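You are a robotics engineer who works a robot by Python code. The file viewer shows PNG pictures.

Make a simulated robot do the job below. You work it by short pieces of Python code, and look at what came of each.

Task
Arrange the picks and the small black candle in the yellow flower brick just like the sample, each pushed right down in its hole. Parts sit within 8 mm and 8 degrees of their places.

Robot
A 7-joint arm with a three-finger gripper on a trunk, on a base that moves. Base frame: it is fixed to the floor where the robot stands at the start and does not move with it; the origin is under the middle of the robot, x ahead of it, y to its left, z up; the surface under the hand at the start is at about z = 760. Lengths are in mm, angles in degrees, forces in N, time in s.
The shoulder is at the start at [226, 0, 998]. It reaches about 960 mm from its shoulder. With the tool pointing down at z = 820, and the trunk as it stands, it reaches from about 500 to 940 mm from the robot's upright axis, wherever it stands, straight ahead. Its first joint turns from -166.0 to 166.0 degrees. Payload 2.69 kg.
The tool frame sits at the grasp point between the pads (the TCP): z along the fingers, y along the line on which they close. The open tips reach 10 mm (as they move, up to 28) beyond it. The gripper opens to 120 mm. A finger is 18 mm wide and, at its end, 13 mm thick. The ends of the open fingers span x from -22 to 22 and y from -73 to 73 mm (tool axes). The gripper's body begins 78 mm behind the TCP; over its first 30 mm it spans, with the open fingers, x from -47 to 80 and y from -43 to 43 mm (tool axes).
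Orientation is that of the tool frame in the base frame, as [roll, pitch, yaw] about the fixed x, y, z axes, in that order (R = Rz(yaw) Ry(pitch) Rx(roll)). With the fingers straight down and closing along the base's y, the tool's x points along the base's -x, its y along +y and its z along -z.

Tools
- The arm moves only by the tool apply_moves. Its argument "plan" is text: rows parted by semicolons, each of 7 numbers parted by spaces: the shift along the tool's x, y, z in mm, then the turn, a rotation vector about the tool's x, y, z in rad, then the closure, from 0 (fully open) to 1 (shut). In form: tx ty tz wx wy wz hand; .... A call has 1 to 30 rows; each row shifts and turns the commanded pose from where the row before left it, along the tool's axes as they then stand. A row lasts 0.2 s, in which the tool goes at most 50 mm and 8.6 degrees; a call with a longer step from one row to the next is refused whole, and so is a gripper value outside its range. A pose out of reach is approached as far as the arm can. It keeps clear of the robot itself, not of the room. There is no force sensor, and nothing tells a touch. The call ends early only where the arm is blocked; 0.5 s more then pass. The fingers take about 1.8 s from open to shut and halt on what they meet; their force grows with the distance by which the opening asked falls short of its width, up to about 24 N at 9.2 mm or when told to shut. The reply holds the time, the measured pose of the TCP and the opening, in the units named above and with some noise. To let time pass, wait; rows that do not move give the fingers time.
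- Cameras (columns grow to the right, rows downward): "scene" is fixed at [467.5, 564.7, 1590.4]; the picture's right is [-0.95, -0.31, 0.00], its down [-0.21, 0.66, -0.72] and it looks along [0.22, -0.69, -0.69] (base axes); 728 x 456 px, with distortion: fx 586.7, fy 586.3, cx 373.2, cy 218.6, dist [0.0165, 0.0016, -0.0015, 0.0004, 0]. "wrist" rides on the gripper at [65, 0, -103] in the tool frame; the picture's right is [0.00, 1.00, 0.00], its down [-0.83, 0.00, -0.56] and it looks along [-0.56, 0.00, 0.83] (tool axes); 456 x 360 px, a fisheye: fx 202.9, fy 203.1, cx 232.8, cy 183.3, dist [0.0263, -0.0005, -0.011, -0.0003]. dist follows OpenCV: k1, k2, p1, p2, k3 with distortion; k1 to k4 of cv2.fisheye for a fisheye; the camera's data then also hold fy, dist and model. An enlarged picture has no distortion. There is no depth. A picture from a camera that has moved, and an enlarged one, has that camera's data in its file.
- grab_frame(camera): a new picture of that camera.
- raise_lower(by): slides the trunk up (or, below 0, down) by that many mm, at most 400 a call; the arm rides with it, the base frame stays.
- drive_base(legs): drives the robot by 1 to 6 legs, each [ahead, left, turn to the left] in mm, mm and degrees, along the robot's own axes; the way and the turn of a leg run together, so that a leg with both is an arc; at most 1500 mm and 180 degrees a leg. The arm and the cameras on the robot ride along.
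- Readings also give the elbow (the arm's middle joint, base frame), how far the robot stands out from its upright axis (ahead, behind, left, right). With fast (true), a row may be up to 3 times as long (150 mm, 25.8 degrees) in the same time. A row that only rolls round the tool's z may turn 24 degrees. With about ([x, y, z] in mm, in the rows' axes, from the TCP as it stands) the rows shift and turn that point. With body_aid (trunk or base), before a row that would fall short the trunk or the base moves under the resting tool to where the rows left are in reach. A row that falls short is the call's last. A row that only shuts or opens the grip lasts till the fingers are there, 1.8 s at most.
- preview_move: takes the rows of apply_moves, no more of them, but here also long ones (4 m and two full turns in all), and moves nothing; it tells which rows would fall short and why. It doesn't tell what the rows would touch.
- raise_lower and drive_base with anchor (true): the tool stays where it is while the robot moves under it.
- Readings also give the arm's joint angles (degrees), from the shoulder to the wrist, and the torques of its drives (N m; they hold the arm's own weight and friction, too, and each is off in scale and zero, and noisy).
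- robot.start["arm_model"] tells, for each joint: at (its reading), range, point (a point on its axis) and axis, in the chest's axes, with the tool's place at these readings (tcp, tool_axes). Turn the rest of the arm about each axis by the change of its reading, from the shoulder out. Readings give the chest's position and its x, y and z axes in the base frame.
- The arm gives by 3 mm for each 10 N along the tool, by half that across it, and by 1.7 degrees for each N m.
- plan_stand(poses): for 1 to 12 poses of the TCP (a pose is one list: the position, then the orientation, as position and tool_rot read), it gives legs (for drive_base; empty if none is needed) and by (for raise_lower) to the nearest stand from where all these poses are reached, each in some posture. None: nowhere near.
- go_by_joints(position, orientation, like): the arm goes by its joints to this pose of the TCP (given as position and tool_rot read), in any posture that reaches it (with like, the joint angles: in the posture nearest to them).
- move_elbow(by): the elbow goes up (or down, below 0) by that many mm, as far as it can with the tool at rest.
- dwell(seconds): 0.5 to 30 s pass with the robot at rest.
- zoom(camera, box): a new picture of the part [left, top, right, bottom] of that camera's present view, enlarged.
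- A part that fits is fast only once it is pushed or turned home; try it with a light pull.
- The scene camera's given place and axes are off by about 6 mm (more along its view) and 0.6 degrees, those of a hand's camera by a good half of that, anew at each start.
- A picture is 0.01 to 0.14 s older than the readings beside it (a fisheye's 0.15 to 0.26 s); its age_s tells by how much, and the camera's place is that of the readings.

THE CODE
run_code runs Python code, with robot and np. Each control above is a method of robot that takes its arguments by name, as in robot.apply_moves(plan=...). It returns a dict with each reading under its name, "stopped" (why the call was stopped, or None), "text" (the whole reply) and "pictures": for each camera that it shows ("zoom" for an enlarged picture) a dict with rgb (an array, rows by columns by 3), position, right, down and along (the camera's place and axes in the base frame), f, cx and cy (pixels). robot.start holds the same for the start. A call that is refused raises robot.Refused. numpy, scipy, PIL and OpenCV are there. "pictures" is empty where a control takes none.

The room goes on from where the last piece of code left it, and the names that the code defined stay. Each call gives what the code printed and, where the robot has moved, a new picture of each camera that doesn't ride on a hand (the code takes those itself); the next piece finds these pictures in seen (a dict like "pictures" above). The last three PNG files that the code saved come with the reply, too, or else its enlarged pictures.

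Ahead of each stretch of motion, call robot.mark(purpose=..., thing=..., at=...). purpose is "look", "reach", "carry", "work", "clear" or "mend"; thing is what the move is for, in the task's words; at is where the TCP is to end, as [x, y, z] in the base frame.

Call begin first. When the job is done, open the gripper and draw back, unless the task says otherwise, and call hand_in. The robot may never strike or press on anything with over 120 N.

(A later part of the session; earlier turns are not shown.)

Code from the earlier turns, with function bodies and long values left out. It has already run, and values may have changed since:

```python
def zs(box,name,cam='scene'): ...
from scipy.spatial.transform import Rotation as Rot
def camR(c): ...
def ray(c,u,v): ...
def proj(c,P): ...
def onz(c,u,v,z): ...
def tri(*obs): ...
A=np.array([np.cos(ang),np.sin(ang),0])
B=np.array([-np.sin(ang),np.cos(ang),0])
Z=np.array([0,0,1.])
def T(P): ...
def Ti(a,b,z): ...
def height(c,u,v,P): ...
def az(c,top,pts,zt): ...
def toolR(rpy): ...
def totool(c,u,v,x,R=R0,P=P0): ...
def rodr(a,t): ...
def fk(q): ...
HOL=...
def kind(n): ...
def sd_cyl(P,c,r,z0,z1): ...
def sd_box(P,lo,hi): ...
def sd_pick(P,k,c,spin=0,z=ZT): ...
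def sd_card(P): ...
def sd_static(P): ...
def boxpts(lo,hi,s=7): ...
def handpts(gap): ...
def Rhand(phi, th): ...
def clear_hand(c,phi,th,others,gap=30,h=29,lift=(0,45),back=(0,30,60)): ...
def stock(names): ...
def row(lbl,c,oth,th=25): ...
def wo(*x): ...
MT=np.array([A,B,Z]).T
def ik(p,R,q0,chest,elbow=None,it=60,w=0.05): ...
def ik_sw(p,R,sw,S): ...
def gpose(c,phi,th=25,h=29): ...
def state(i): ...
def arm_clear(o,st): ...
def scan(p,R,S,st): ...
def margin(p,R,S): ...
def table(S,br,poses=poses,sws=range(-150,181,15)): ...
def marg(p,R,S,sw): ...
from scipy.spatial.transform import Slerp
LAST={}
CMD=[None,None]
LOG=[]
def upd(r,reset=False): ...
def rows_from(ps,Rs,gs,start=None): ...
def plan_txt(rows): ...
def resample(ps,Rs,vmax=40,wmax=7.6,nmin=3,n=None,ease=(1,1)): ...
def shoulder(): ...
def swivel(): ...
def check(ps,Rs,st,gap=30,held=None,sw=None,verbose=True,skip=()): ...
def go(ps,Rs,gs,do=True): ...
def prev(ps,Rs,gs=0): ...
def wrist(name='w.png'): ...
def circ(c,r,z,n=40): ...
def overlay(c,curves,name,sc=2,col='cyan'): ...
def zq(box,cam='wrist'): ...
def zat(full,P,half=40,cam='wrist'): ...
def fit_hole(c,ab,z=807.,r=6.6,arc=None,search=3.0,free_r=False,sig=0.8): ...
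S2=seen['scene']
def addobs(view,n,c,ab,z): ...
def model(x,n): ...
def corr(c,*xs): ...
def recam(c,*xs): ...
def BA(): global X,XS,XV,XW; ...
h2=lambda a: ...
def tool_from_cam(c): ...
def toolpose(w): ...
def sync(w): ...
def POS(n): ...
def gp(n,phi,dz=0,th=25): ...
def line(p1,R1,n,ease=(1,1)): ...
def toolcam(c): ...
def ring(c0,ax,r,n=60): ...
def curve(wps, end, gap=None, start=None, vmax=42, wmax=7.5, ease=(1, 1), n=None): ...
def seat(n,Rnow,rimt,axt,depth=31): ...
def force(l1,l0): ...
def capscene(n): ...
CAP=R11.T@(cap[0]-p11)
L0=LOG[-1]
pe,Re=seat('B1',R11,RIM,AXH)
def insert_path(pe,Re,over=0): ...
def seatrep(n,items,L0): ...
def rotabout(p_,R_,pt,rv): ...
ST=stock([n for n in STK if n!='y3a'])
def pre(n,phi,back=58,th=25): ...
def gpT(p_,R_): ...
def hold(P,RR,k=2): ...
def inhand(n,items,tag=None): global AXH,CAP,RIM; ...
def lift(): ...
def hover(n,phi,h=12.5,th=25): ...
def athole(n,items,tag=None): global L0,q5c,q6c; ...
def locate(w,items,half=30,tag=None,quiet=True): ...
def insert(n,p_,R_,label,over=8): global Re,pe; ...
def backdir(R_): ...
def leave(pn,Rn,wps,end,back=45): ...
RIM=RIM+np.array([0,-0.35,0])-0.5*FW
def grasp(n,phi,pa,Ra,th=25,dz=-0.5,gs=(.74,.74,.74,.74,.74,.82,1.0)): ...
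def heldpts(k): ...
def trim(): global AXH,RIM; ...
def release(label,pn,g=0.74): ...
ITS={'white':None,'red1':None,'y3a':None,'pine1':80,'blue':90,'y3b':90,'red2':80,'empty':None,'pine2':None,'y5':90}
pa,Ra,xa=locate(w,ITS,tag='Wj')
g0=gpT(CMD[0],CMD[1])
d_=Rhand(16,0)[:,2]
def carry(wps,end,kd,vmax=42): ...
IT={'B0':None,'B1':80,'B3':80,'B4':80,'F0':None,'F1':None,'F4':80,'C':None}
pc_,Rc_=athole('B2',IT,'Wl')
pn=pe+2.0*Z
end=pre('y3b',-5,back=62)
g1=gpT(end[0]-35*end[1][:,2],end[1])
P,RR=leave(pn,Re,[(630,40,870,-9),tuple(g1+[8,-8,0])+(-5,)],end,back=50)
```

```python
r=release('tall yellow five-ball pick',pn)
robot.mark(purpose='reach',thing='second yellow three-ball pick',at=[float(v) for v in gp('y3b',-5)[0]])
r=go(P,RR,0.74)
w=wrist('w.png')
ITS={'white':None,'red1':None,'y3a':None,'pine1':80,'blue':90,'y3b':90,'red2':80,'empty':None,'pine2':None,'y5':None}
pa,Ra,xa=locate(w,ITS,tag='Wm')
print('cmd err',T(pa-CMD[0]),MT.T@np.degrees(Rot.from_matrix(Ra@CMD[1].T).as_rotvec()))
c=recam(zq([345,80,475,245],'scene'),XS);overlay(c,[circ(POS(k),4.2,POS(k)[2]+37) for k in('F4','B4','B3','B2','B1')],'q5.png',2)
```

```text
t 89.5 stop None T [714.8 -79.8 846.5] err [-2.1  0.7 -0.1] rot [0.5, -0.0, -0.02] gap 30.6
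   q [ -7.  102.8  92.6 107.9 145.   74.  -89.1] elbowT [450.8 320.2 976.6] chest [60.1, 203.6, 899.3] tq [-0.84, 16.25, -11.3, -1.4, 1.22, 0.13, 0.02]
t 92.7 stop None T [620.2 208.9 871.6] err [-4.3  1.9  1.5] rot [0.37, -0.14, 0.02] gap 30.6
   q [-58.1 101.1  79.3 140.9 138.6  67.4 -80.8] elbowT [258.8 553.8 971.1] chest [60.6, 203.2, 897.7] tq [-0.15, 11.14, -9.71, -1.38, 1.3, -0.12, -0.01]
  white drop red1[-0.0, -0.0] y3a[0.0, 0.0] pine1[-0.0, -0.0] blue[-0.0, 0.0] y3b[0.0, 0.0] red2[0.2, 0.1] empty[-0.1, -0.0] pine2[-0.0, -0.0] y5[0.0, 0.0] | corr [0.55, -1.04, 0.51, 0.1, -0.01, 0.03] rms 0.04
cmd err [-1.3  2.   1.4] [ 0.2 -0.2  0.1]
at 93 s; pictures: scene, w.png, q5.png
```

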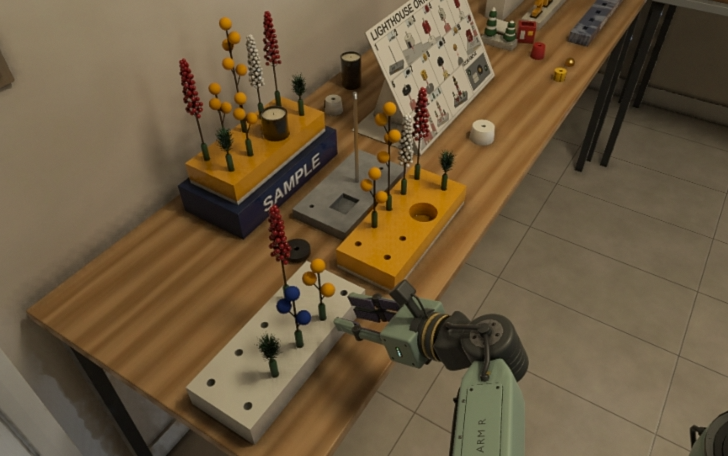

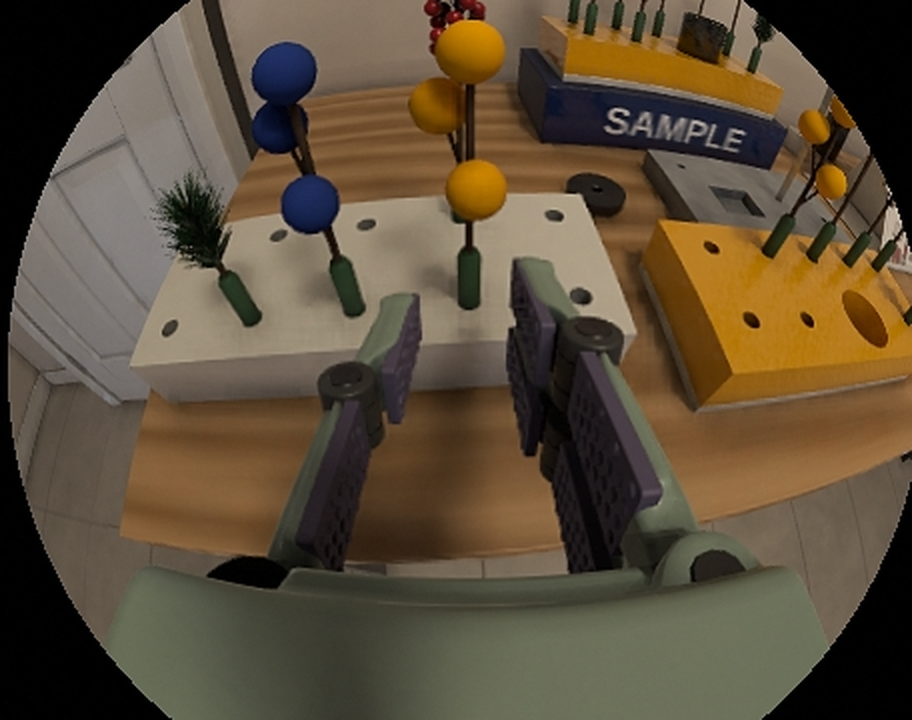

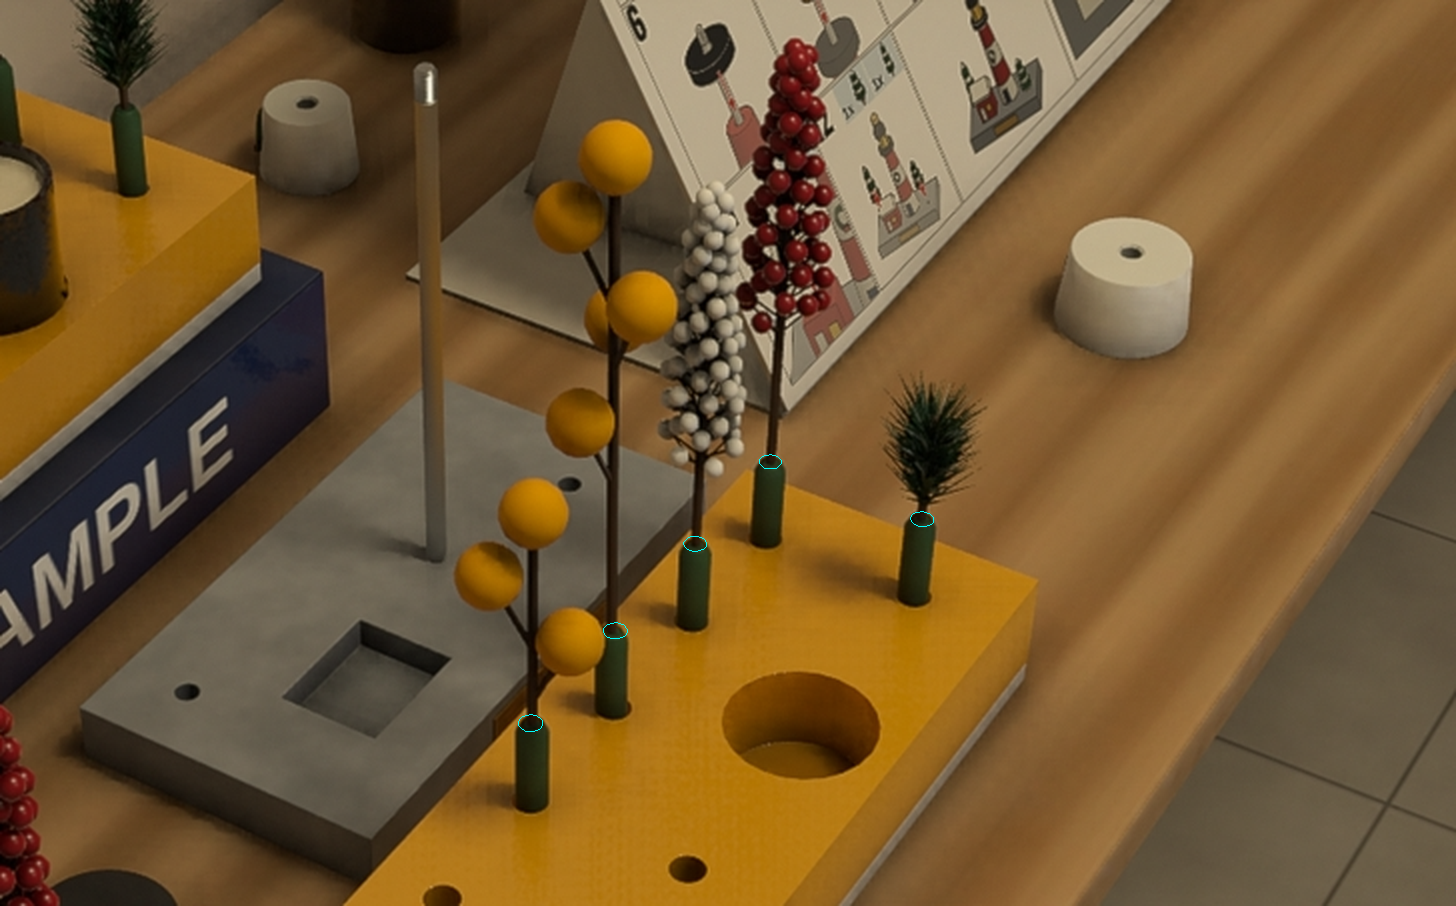

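```python
r=grasp('y3b',-5,pa,Ra)
pb,Rb=inhand('y3b',{k:v for k,v in ITS.items() if k!='y3b'},'Wn');trim()
del ST['y3b']
end=hover('F1',-10,h=13)
P,RR=carry([(675,150,895),(650,20,895)],end,'y3')
assert 11<LAST['finger_gap']<13.5
robot.mark(purpose='carry',thing='second yellow three-ball pick',at=[float(v) for v in gp('F1',-10)[0]])
r=go(P,RR,1.0)
IT={'B0':None,'B1':80,'B2':80,'B3':80,'B4':80,'F0':None,'F1':None,'F4':80,'C':None}
pc_,Rc_=athole('F1',IT,'Wo')
```

```text
t 95.4 stop None T [677.7 200.3 841. ] err [-2.8 -1.8 -0.9] rot [0.24, 0.28, 0.15] gap 12.2
   q [-51.   98.4  86.2 131.6 144.4  64.6 -80.2] elbowT [299.4 537.1 951.9] chest [60.5, 203.6, 898.8] tq [0.88, 12.62, -11.06, 0.23, 1.17, -1.19, -0.02]
  white[0.0, -0.0] red1 drop y3a[0.0, 0.1] pine1[-0.0, 0.0] blue[-0.1, -0.0] red2 drop empty[-0.1, -0.0] pine2[-0.0, -0.0] y5[0.1, 0.0] | corr [-0.72, -0.95, -0.32, 0.04, 0.11, -0.17] rms 0.03
cmd err [ 0.4 -1.1 -0.8] [0.  0.3 0.3]
rim,cap in tool [-50.1  -1.   43.6] [10.5 -1.  15. ]
clear: [(('held', 'brick'), (8.4, 7)), (('held', 'holder'), (18.3, 0)), (('hand', 'B1'), (23.0, 7)), (('held', 'B1'), (25.8, 7)), (('held', 'red2'), (31.4, 0)), (('held', 'B2'), (32.9, 7)), (('held', 'blue'), (33.2, 0))]
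rows 15 max 39.4 0.8
every row is in reach
t 98.5 stop None T [648.8 -26.7 886.8] err [-6.7 -2.9 -0.4] rot [0.41, 0.13, 0.08] gap 12.2
   q [-16.4 108.9  85.6 122.3 137.2  80.9 -92.3] elbowT [ 421.4  371.  1017.7] chest [60.5, 203.4, 895.8] tq [-1.25, 12.91, -11.31, -1.97, 1.35, 0.09, 0.07]
  B0[-0.0, -0.0] B1 drop B2 drop B3[-0.0, 0.1] B4[-0.0, -0.0] F0[0.0, 0.0] F1 drop F4[-0.0, 0.0] C[0.0, -0.0] | corr [1.5, -1.04, 0.39, 0.07, 0.02, -0.02] rms 0.02
rim [-3.4 -3.8 12.2] cap [-3.2 -3.9 79.1] cmd err [-3.2 -4.  -0.8] [0.2 0.2 0.1]
at 99 s; pictures: scene, q6.png, q5.png
```

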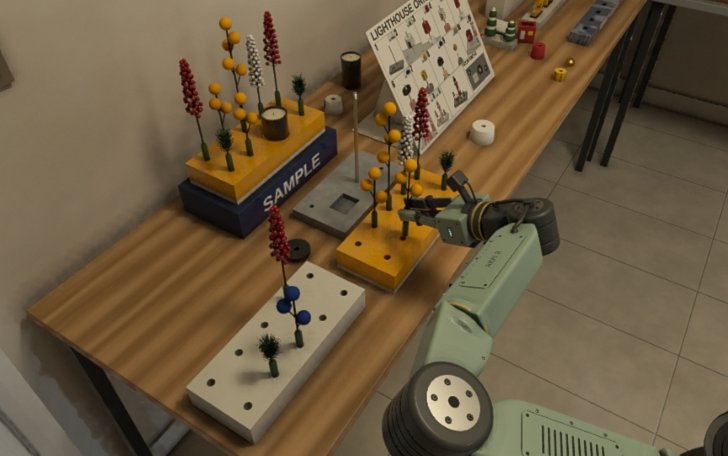

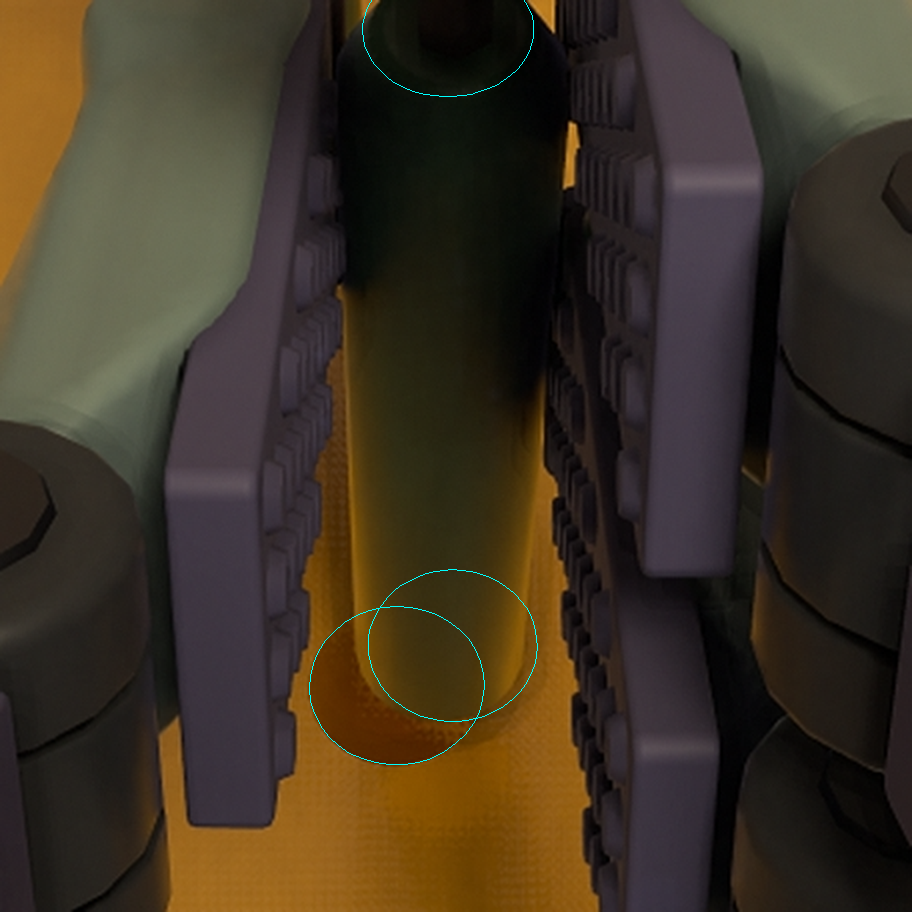

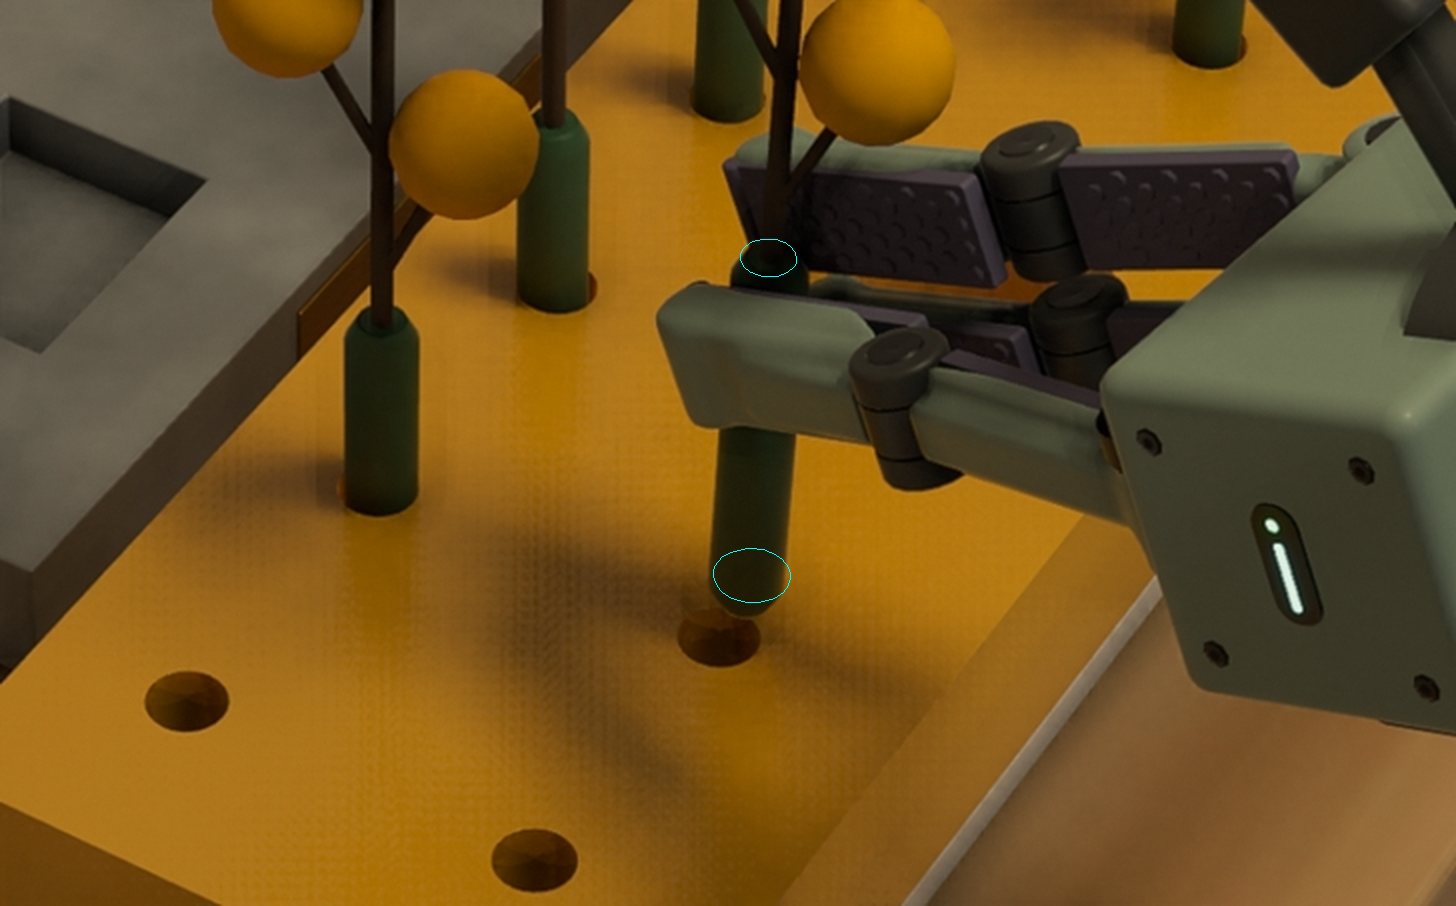

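```python
RIM=RIM+[0,-.95,0];CAP=CAP+[0,.4,0];AXH=(CAP-RIM)/np.linalg.norm(CAP-RIM)
def insert(n,p_,R_,label,over=6):
    global pe,Re
    CMD[0],CMD[1]=p_,R_;pe,Re=seat(n,R_,RIM,AXH,depth=30.3)
    d=pe-p_;h=-d[2];lat=d*[1,1,0]
    tipmove=(MT@POS(n)-(p_+R_@RIM))*[1,1,0];tb=tipmove@B
    lat=lat-np.clip(0.2*tb,-.6,.6)*B+0.5*A;pe=p_+lat-h*Z
    zs_=[1,3.5,8,17,28,h-4,h+over*.3,h+over*.8,h+over,h+over];fl=[.5,.95]+[1]*8
    P=np.array([p_+lat*f-z_*Z for f,z_ in zip(fl,zs_)])
    RR=Slerp([0,1],Rot.from_matrix([R_,Re]))(fl).as_matrix()
    robot.mark(purpose='work',thing=label,at=[float(v) for v in pe])
    return go(P,RR,1.0)
r=insert('F1',pc_,Rc_,'second yellow three-ball pick')
pd_,Rd_=seatrep('F1',IT,L0)
ST['F1']=('y3',HOL['F1'],-5)
pn=pe+2.0*Z
end=pre('red2',16);g1=gpT(end[0]-60*end[1][:,2],end[1])
P,RR=leave(pn,Re,[(612,80,868,3),tuple(g1+[0,-5,0])+(14,)],end,back=28)
for p_,R_ in zip(P[::2],RR[::2]): print(gpT(p_,R_),ik_sw(p_,R_,75,shoulder())[0][0])
```

```text
t 100.7 stop None T [652.1 -22.8 856.3] err [-4.   1.3 18.4] rot [-0.4, -2.39, -0.39] gap 12.2
   q [-16.7 104.9  90.1 124.3 146.   80.5 -96.2] elbowT [432.7 373.2 988.5] chest [58.6, 203.6, 896.8] tq [-2.1, 2.67, 5.99, -0.05, -4.11, -0.54, -0.09]
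  B0[0.0, -0.0] B1[-0.0, -0.1] B2[0.0, 0.0] B3[0.0, 0.0] B4[0.0, -0.0] F0[-0.0, 0.0] F1 drop F4[-0.1, 0.1] C[0.0, 0.1] | corr [1.38, -1.9, -0.06, -0.11, -0.13, -0.18] rms 0.03
cap [-1.2 -0.9 49.8] rim [  1.4  -1.6 -17.1] cmd err [-1.5 -0.3 18.4] rot [-0.5 -2.2 -0.2]
force (array([  9.1,  -2.2, -30.2]), array([ 0.2,  0.3,  2.6,  1.5,  0.6,  0.1, -0.2]))
clear: [(('hand', 'brick'), (6.5, 0)), (('hand', 'F1'), (9.1, 0)), (('hand', 'holder'), (26.9, 9)), (('hand', 'red2'), (32.3, 9))]
rows 12 max 38.1 5.2
every row is in reach
[667.8 -26.2 839.1] [-16.3 106.6  90.6 124.1 142.7  79.6 -97.1]
[625.7   1.4 853.4] [-19.7 107.8  86.4 132.  139.5  86.9 -99.5]
[620.7  78.4 868. ] [ -27.1  108.7   82.5  135.9  135.7   93.8 -101.6]
[658.8 145.2 878.7] [-33.  109.3  82.6 131.2 135.   92.8 -99.6]
[712.6 181.3 863.5] [-33.3 108.1  87.5 123.1 138.4  88.  -97.7]
[720.7 184.6 859.7] [-33.1 107.8  88.4 121.8 139.1  87.2 -97.5]
at 101 s; pictures: scene, q6.png, q5.png
```

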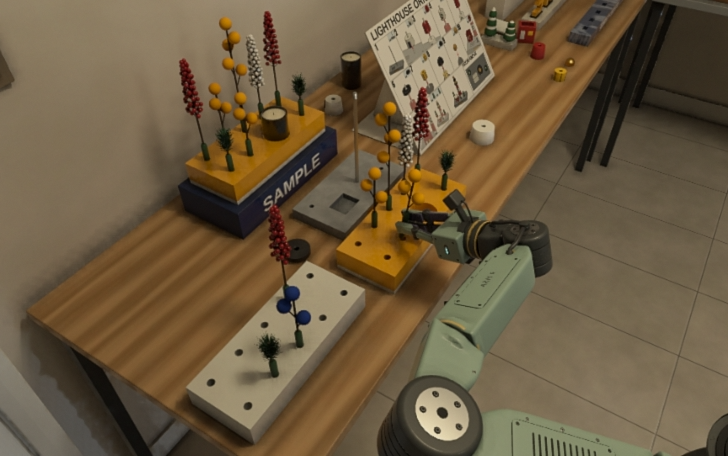

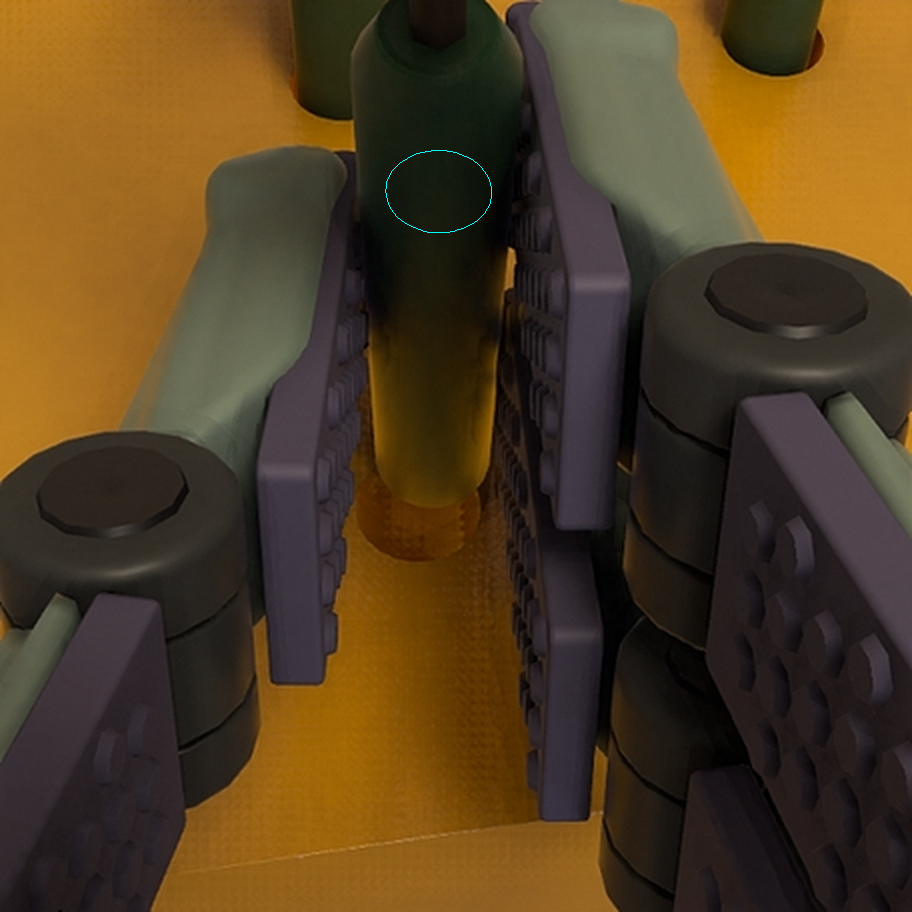

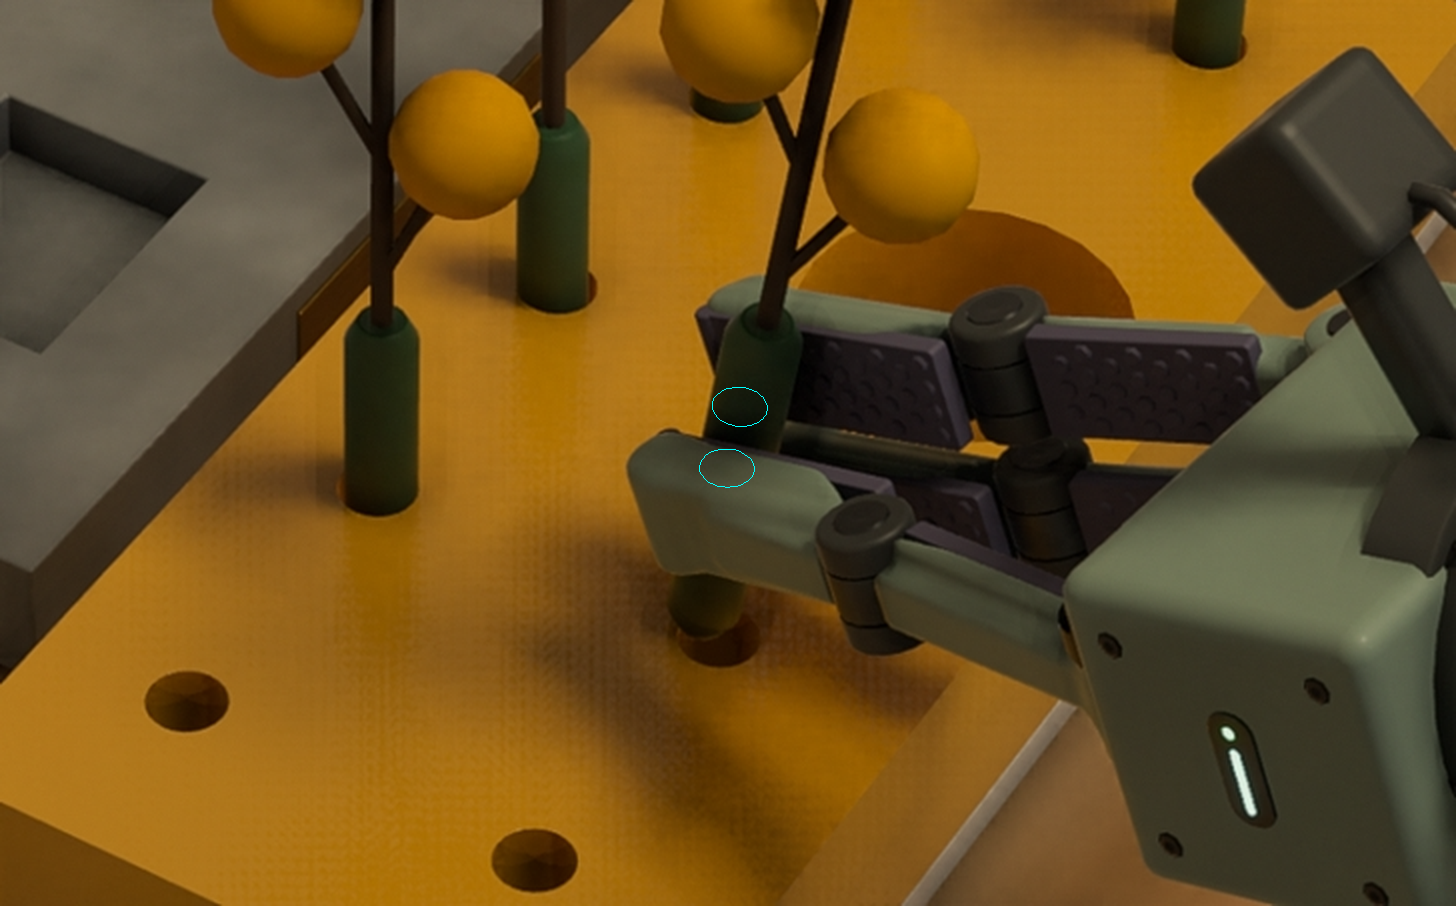

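```python
pu=CMD[0]+(18.4+2+9)*Z
robot.mark(purpose='mend',thing='second yellow three-ball pick',at=[float(v) for v in pu])
P,RR=hold(*line(pu,CMD[1],4),2)
r=go(P,RR,1.0)
L0=LOG[-1]
w=wrist('w.png');pc_,Rc_,xc=locate(w,IT)
print('cmd err',T(pc_-CMD[0]))
q6=zq([200,120,266,220]);q6c=recam(q6,XW,xc);overlay(q6c,[circ(POS('F1'),6.6,POS('F1')[2])],'q6.png')
q5c=recam(zat(recam(S2,XS),MT@POS('F1')+70*Z,48,'scene'),XS);overlay(q5c,[circ(POS('F1'),6.6,POS('F1')[2])],'q5.png',2)
```

```text
t 101.9 stop None T [656.6 -22.1 868.8] err [0.5 2.  1.5] rot [0.21, -0.15, -0.16] gap 12.2
   q [-17.2 106.7  87.5 122.7 140.5  79.5 -93.7] elbowT [ 423.8  374.6 1002. ] chest [60.7, 202.8, 896.4] tq [-1.04, 13.75, -11.14, -1.64, 1.47, 0.3, 0.0]
  B0[0.0, -0.0] B1 drop B2[-0.0, 0.0] B3[-0.0, 0.1] B4[-0.0, -0.0] F0[-0.0, -0.0] F1[-0.1, -0.0] F4[-0.1, 0.0] C[0.0, -0.0] | corr [1.6, -2.42, 1.24, 0.03, 0.03, -0.03] rms 0.03
cmd err [3.2 1.2 0.3]
at 102 s; pictures: scene, w.png, q6.png, q5.png
```

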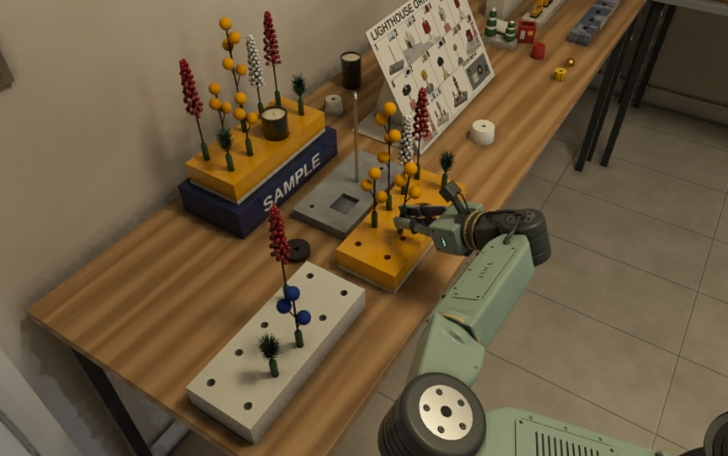

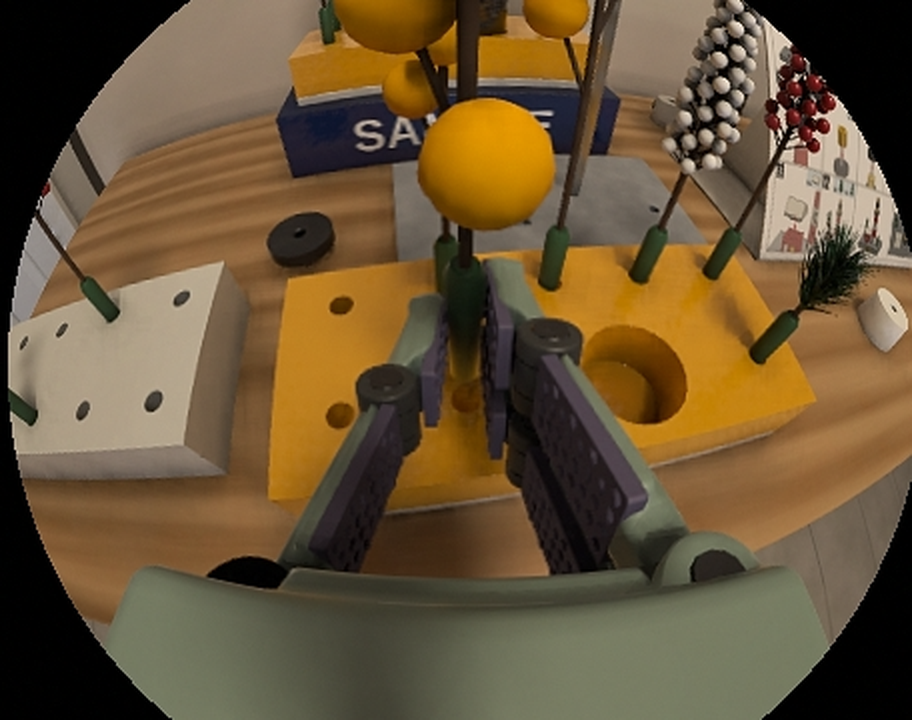

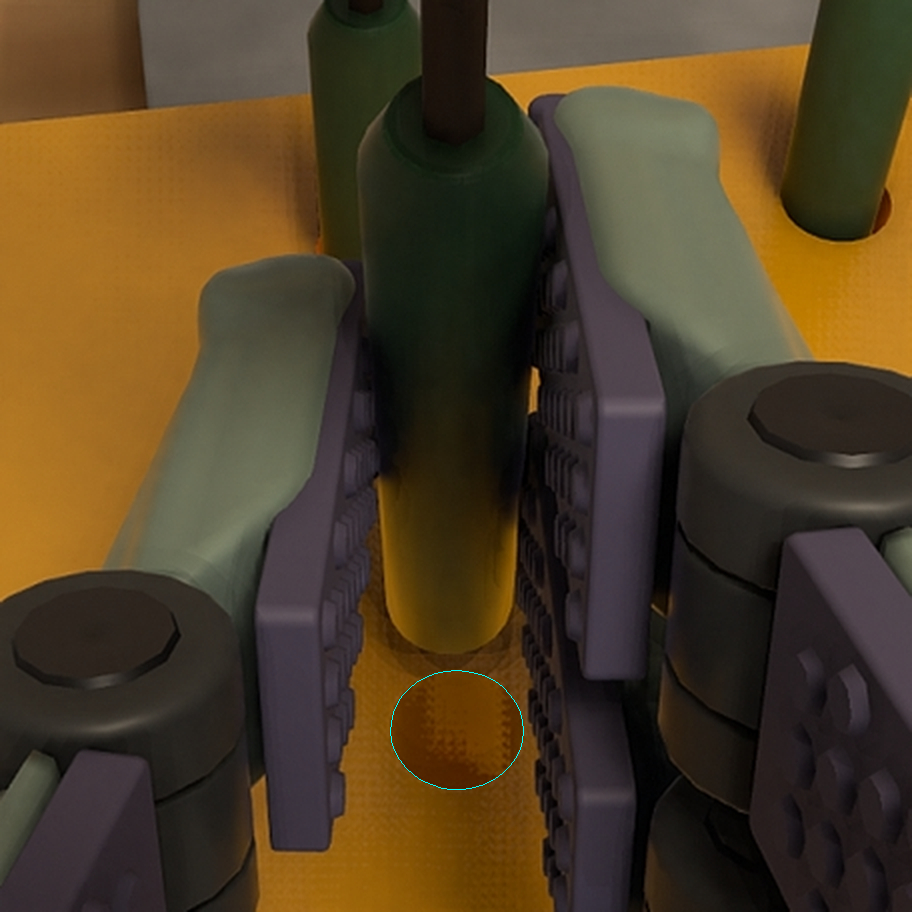

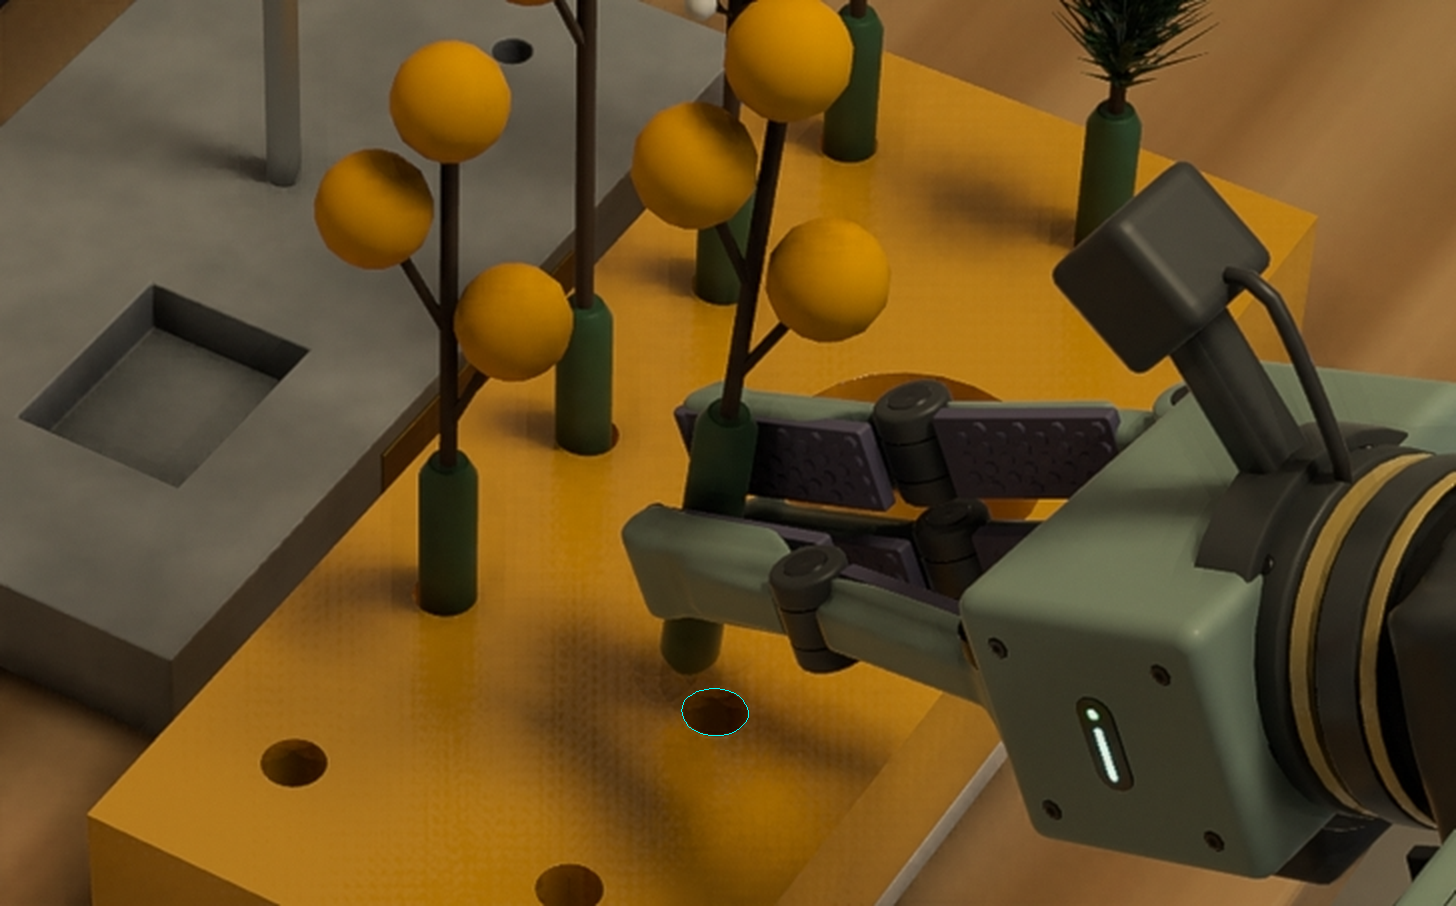

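```python
rim,e=tri((q6c,*h2((450,594))),(q5c,*h2((691.5,646))));cap=tri((q6c,*h2((454,122))),(q5c,*h2((730,415))))
print(T(rim)-POS('F1'),e,T(cap[0])-POS('F1'),cap[1],np.linalg.norm(cap[0]-rim))
RIM=Rc_.T@(rim-pc_);CAP=Rc_.T@(cap[0]-pc_);AXH=(CAP-RIM)/np.linalg.norm(CAP-RIM);print(RIM,CAP,np.degrees(np.arctan2(-AXH[2],AXH[0])))
ph,Rh=seat('F1',Rc_,RIM,AXH,depth=-7.5);print(T(ph-pc_),np.degrees(Rot.from_matrix(Rc_.T@Rh).as_rotvec()))
low=np.array([-22.5,6,27.5]);print('finger corner over rim',(Rh@(low-RIM))[2])
```

```text
[ 6.1 -0.1 15.5] [0.2, 0.2] [-0.9  2.  82.4] [0.3, 0.3] 67.27792388182768
[-29.2  -0.2  36.2] [28.4  0.1  1.4] 31.11851950295516
[-1.7 -1.2 -6. ] [ 0.4 -6.2  0.6]
finger corner over rim 10.251202145422738
at 102 s; pictures: none, as the robot has not moved
```

```python
CMD[0],CMD[1]=pc_,Rc_
ph,Rh=seat('F1',Rc_,RIM,AXH,depth=-9.5)
robot.mark(purpose='mend',thing='second yellow three-ball pick',at=[float(v) for v in ph])
r=go(*hold(*line(ph,Rh,4),2),1.0)
def athole(n,items,tag=None,box=[205,135,261,220]):
    global q6c,q5c,L0
    L0=LOG[-1]
    w=wrist(None);p_,R_,x_=locate(w,items,tag=tag)
    print('rim',T(p_+R_@RIM)-POS(n),'cap',T(p_+R_@CAP)-POS(n),'cmd err',T(p_-CMD[0]),MT.T@np.degrees(Rot.from_matrix(R_@CMD[1].T).as_rotvec()))
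    q6=zq(box);q6c=recam(q6,XW,x_);overlay(q6c,[circ(POS(n),6.6,POS(n)[2]),ring(RIM,AXH,6)@R_.T+p_,ring(CAP,AXH,4.2)@R_.T+p_],'q6.png')
    q5c=capscene(n);overlay(q5c,[ring(RIM,AXH,6)@R_.T+p_,ring(CAP,AXH,4.2)@R_.T+p_],'q5.png',2)
    return p_,R_
pc_,Rc_=athole('F1',IT)
```

```text
t 103.2 stop None T [654.5 -23.6 863. ] err [-3.2  0.6 -0.6] rot [-0.12, 0.01, -0.26] gap 12.2
   q [-16.6 107.1  85.5 119.9 132.2  79.2 -89.3] elbowT [ 424.7  370.8 1003.3] chest [60.7, 202.8, 896.5] tq [-0.82, 13.23, -10.97, -1.93, 1.39, 0.18, -0.01]
  B0[0.0, -0.0] B1 drop B2[0.1, 0.0] B3[0.1, 0.0] B4[0.0, -0.1] F0[-0.1, -0.0] F1[-0.2, 0.2] F4[-0.0, -0.0] C[0.0, -0.0] | corr [1.79, -0.01, 1.4, -0.05, 0.02, -0.02] rms 0.05
rim [-0.1 -0.1  9.5] cap [-0.   0.1 76.8] cmd err [-0.   0.1  0. ] [-0.2  0.1  0. ]
at 103 s; pictures: scene, q6.png, q5.png
```

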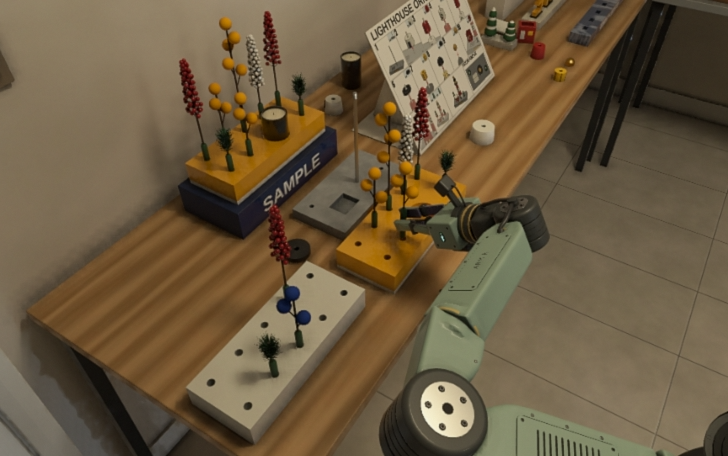

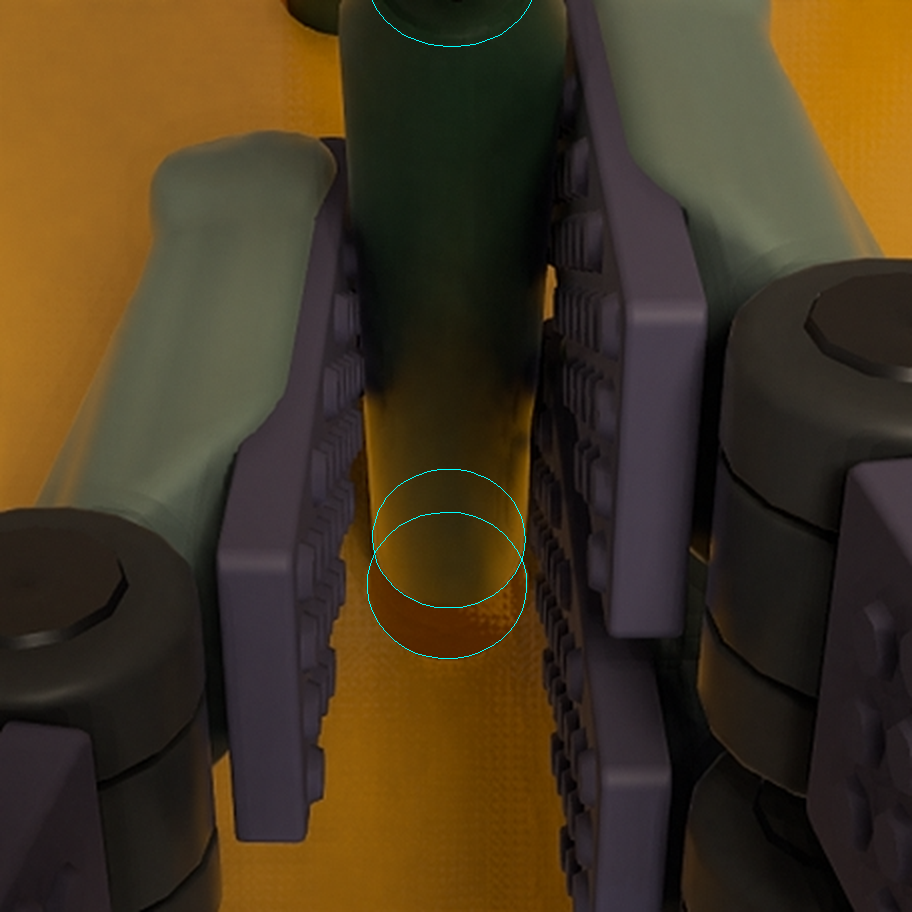

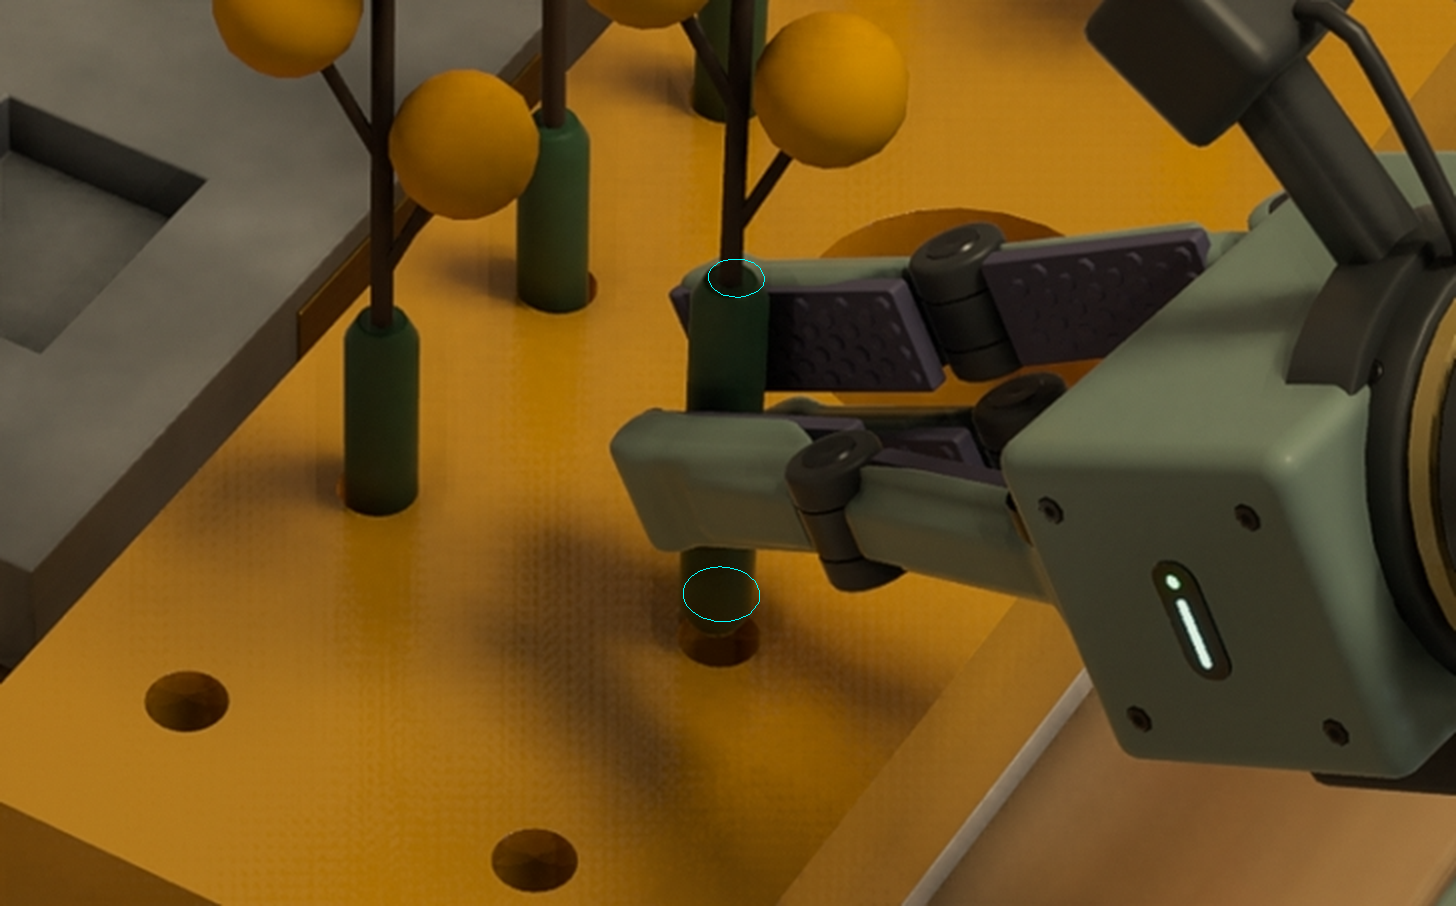

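```python
CMD[0],CMD[1]=pc_,Rc_
ph=pc_-18.3*Z-0.4*A
robot.mark(purpose='mend',thing='second yellow three-ball pick',at=[float(v) for v in ph])
r=go(*hold(*line(ph,Rc_,4),1),1.0)
print(force(LOG[-1],L0));Lh=L0
pc_,Rc_=athole('F1',IT);L0=Lh
print('finger corner',T(pc_+Rc_@low)[2]-POS('F1')[2])
```

```text
t 104.4 stop None T [654.3 -23.5 846.4] err [-3.   0.6  1.1] rot [0.06, -0.06, -0.28] gap 12.2
   q [-16.3 105.8  87.5 120.6 134.5  79.2 -90.6] elbowT [432.2 370.6 994.9] chest [60.7, 202.7, 896.5] tq [-0.88, 13.87, -10.94, -2.06, 1.29, 0.27, 0.08]
(array([-0.7,  0.6,  0.4]), array([ 0.1,  0.5,  0.1, -0.2, -0.1, -0. ,  0.1]))
  B0[0.0, -0.0] B1[-0.1, -0.0] B2[0.0, 0.1] B3[-0.1, 0.1] B4[-0.1, 0.0] F0[-0.0, 0.0] F1 drop F4[-0.0, -0.0] C[0.0, -0.0] | corr [0.76, -0.19, -0.2, 0.12, -0.02, -0.06] rms 0.03
rim [-0.6  0.4 -7.6] cap [-0.6  0.8 59.7] cmd err [-0.2  0.6  1.2] [-0.1 -0.   0. ]
finger corner 2.6676466740568685
at 104 s; pictures: scene, q6.png, q5.png
```

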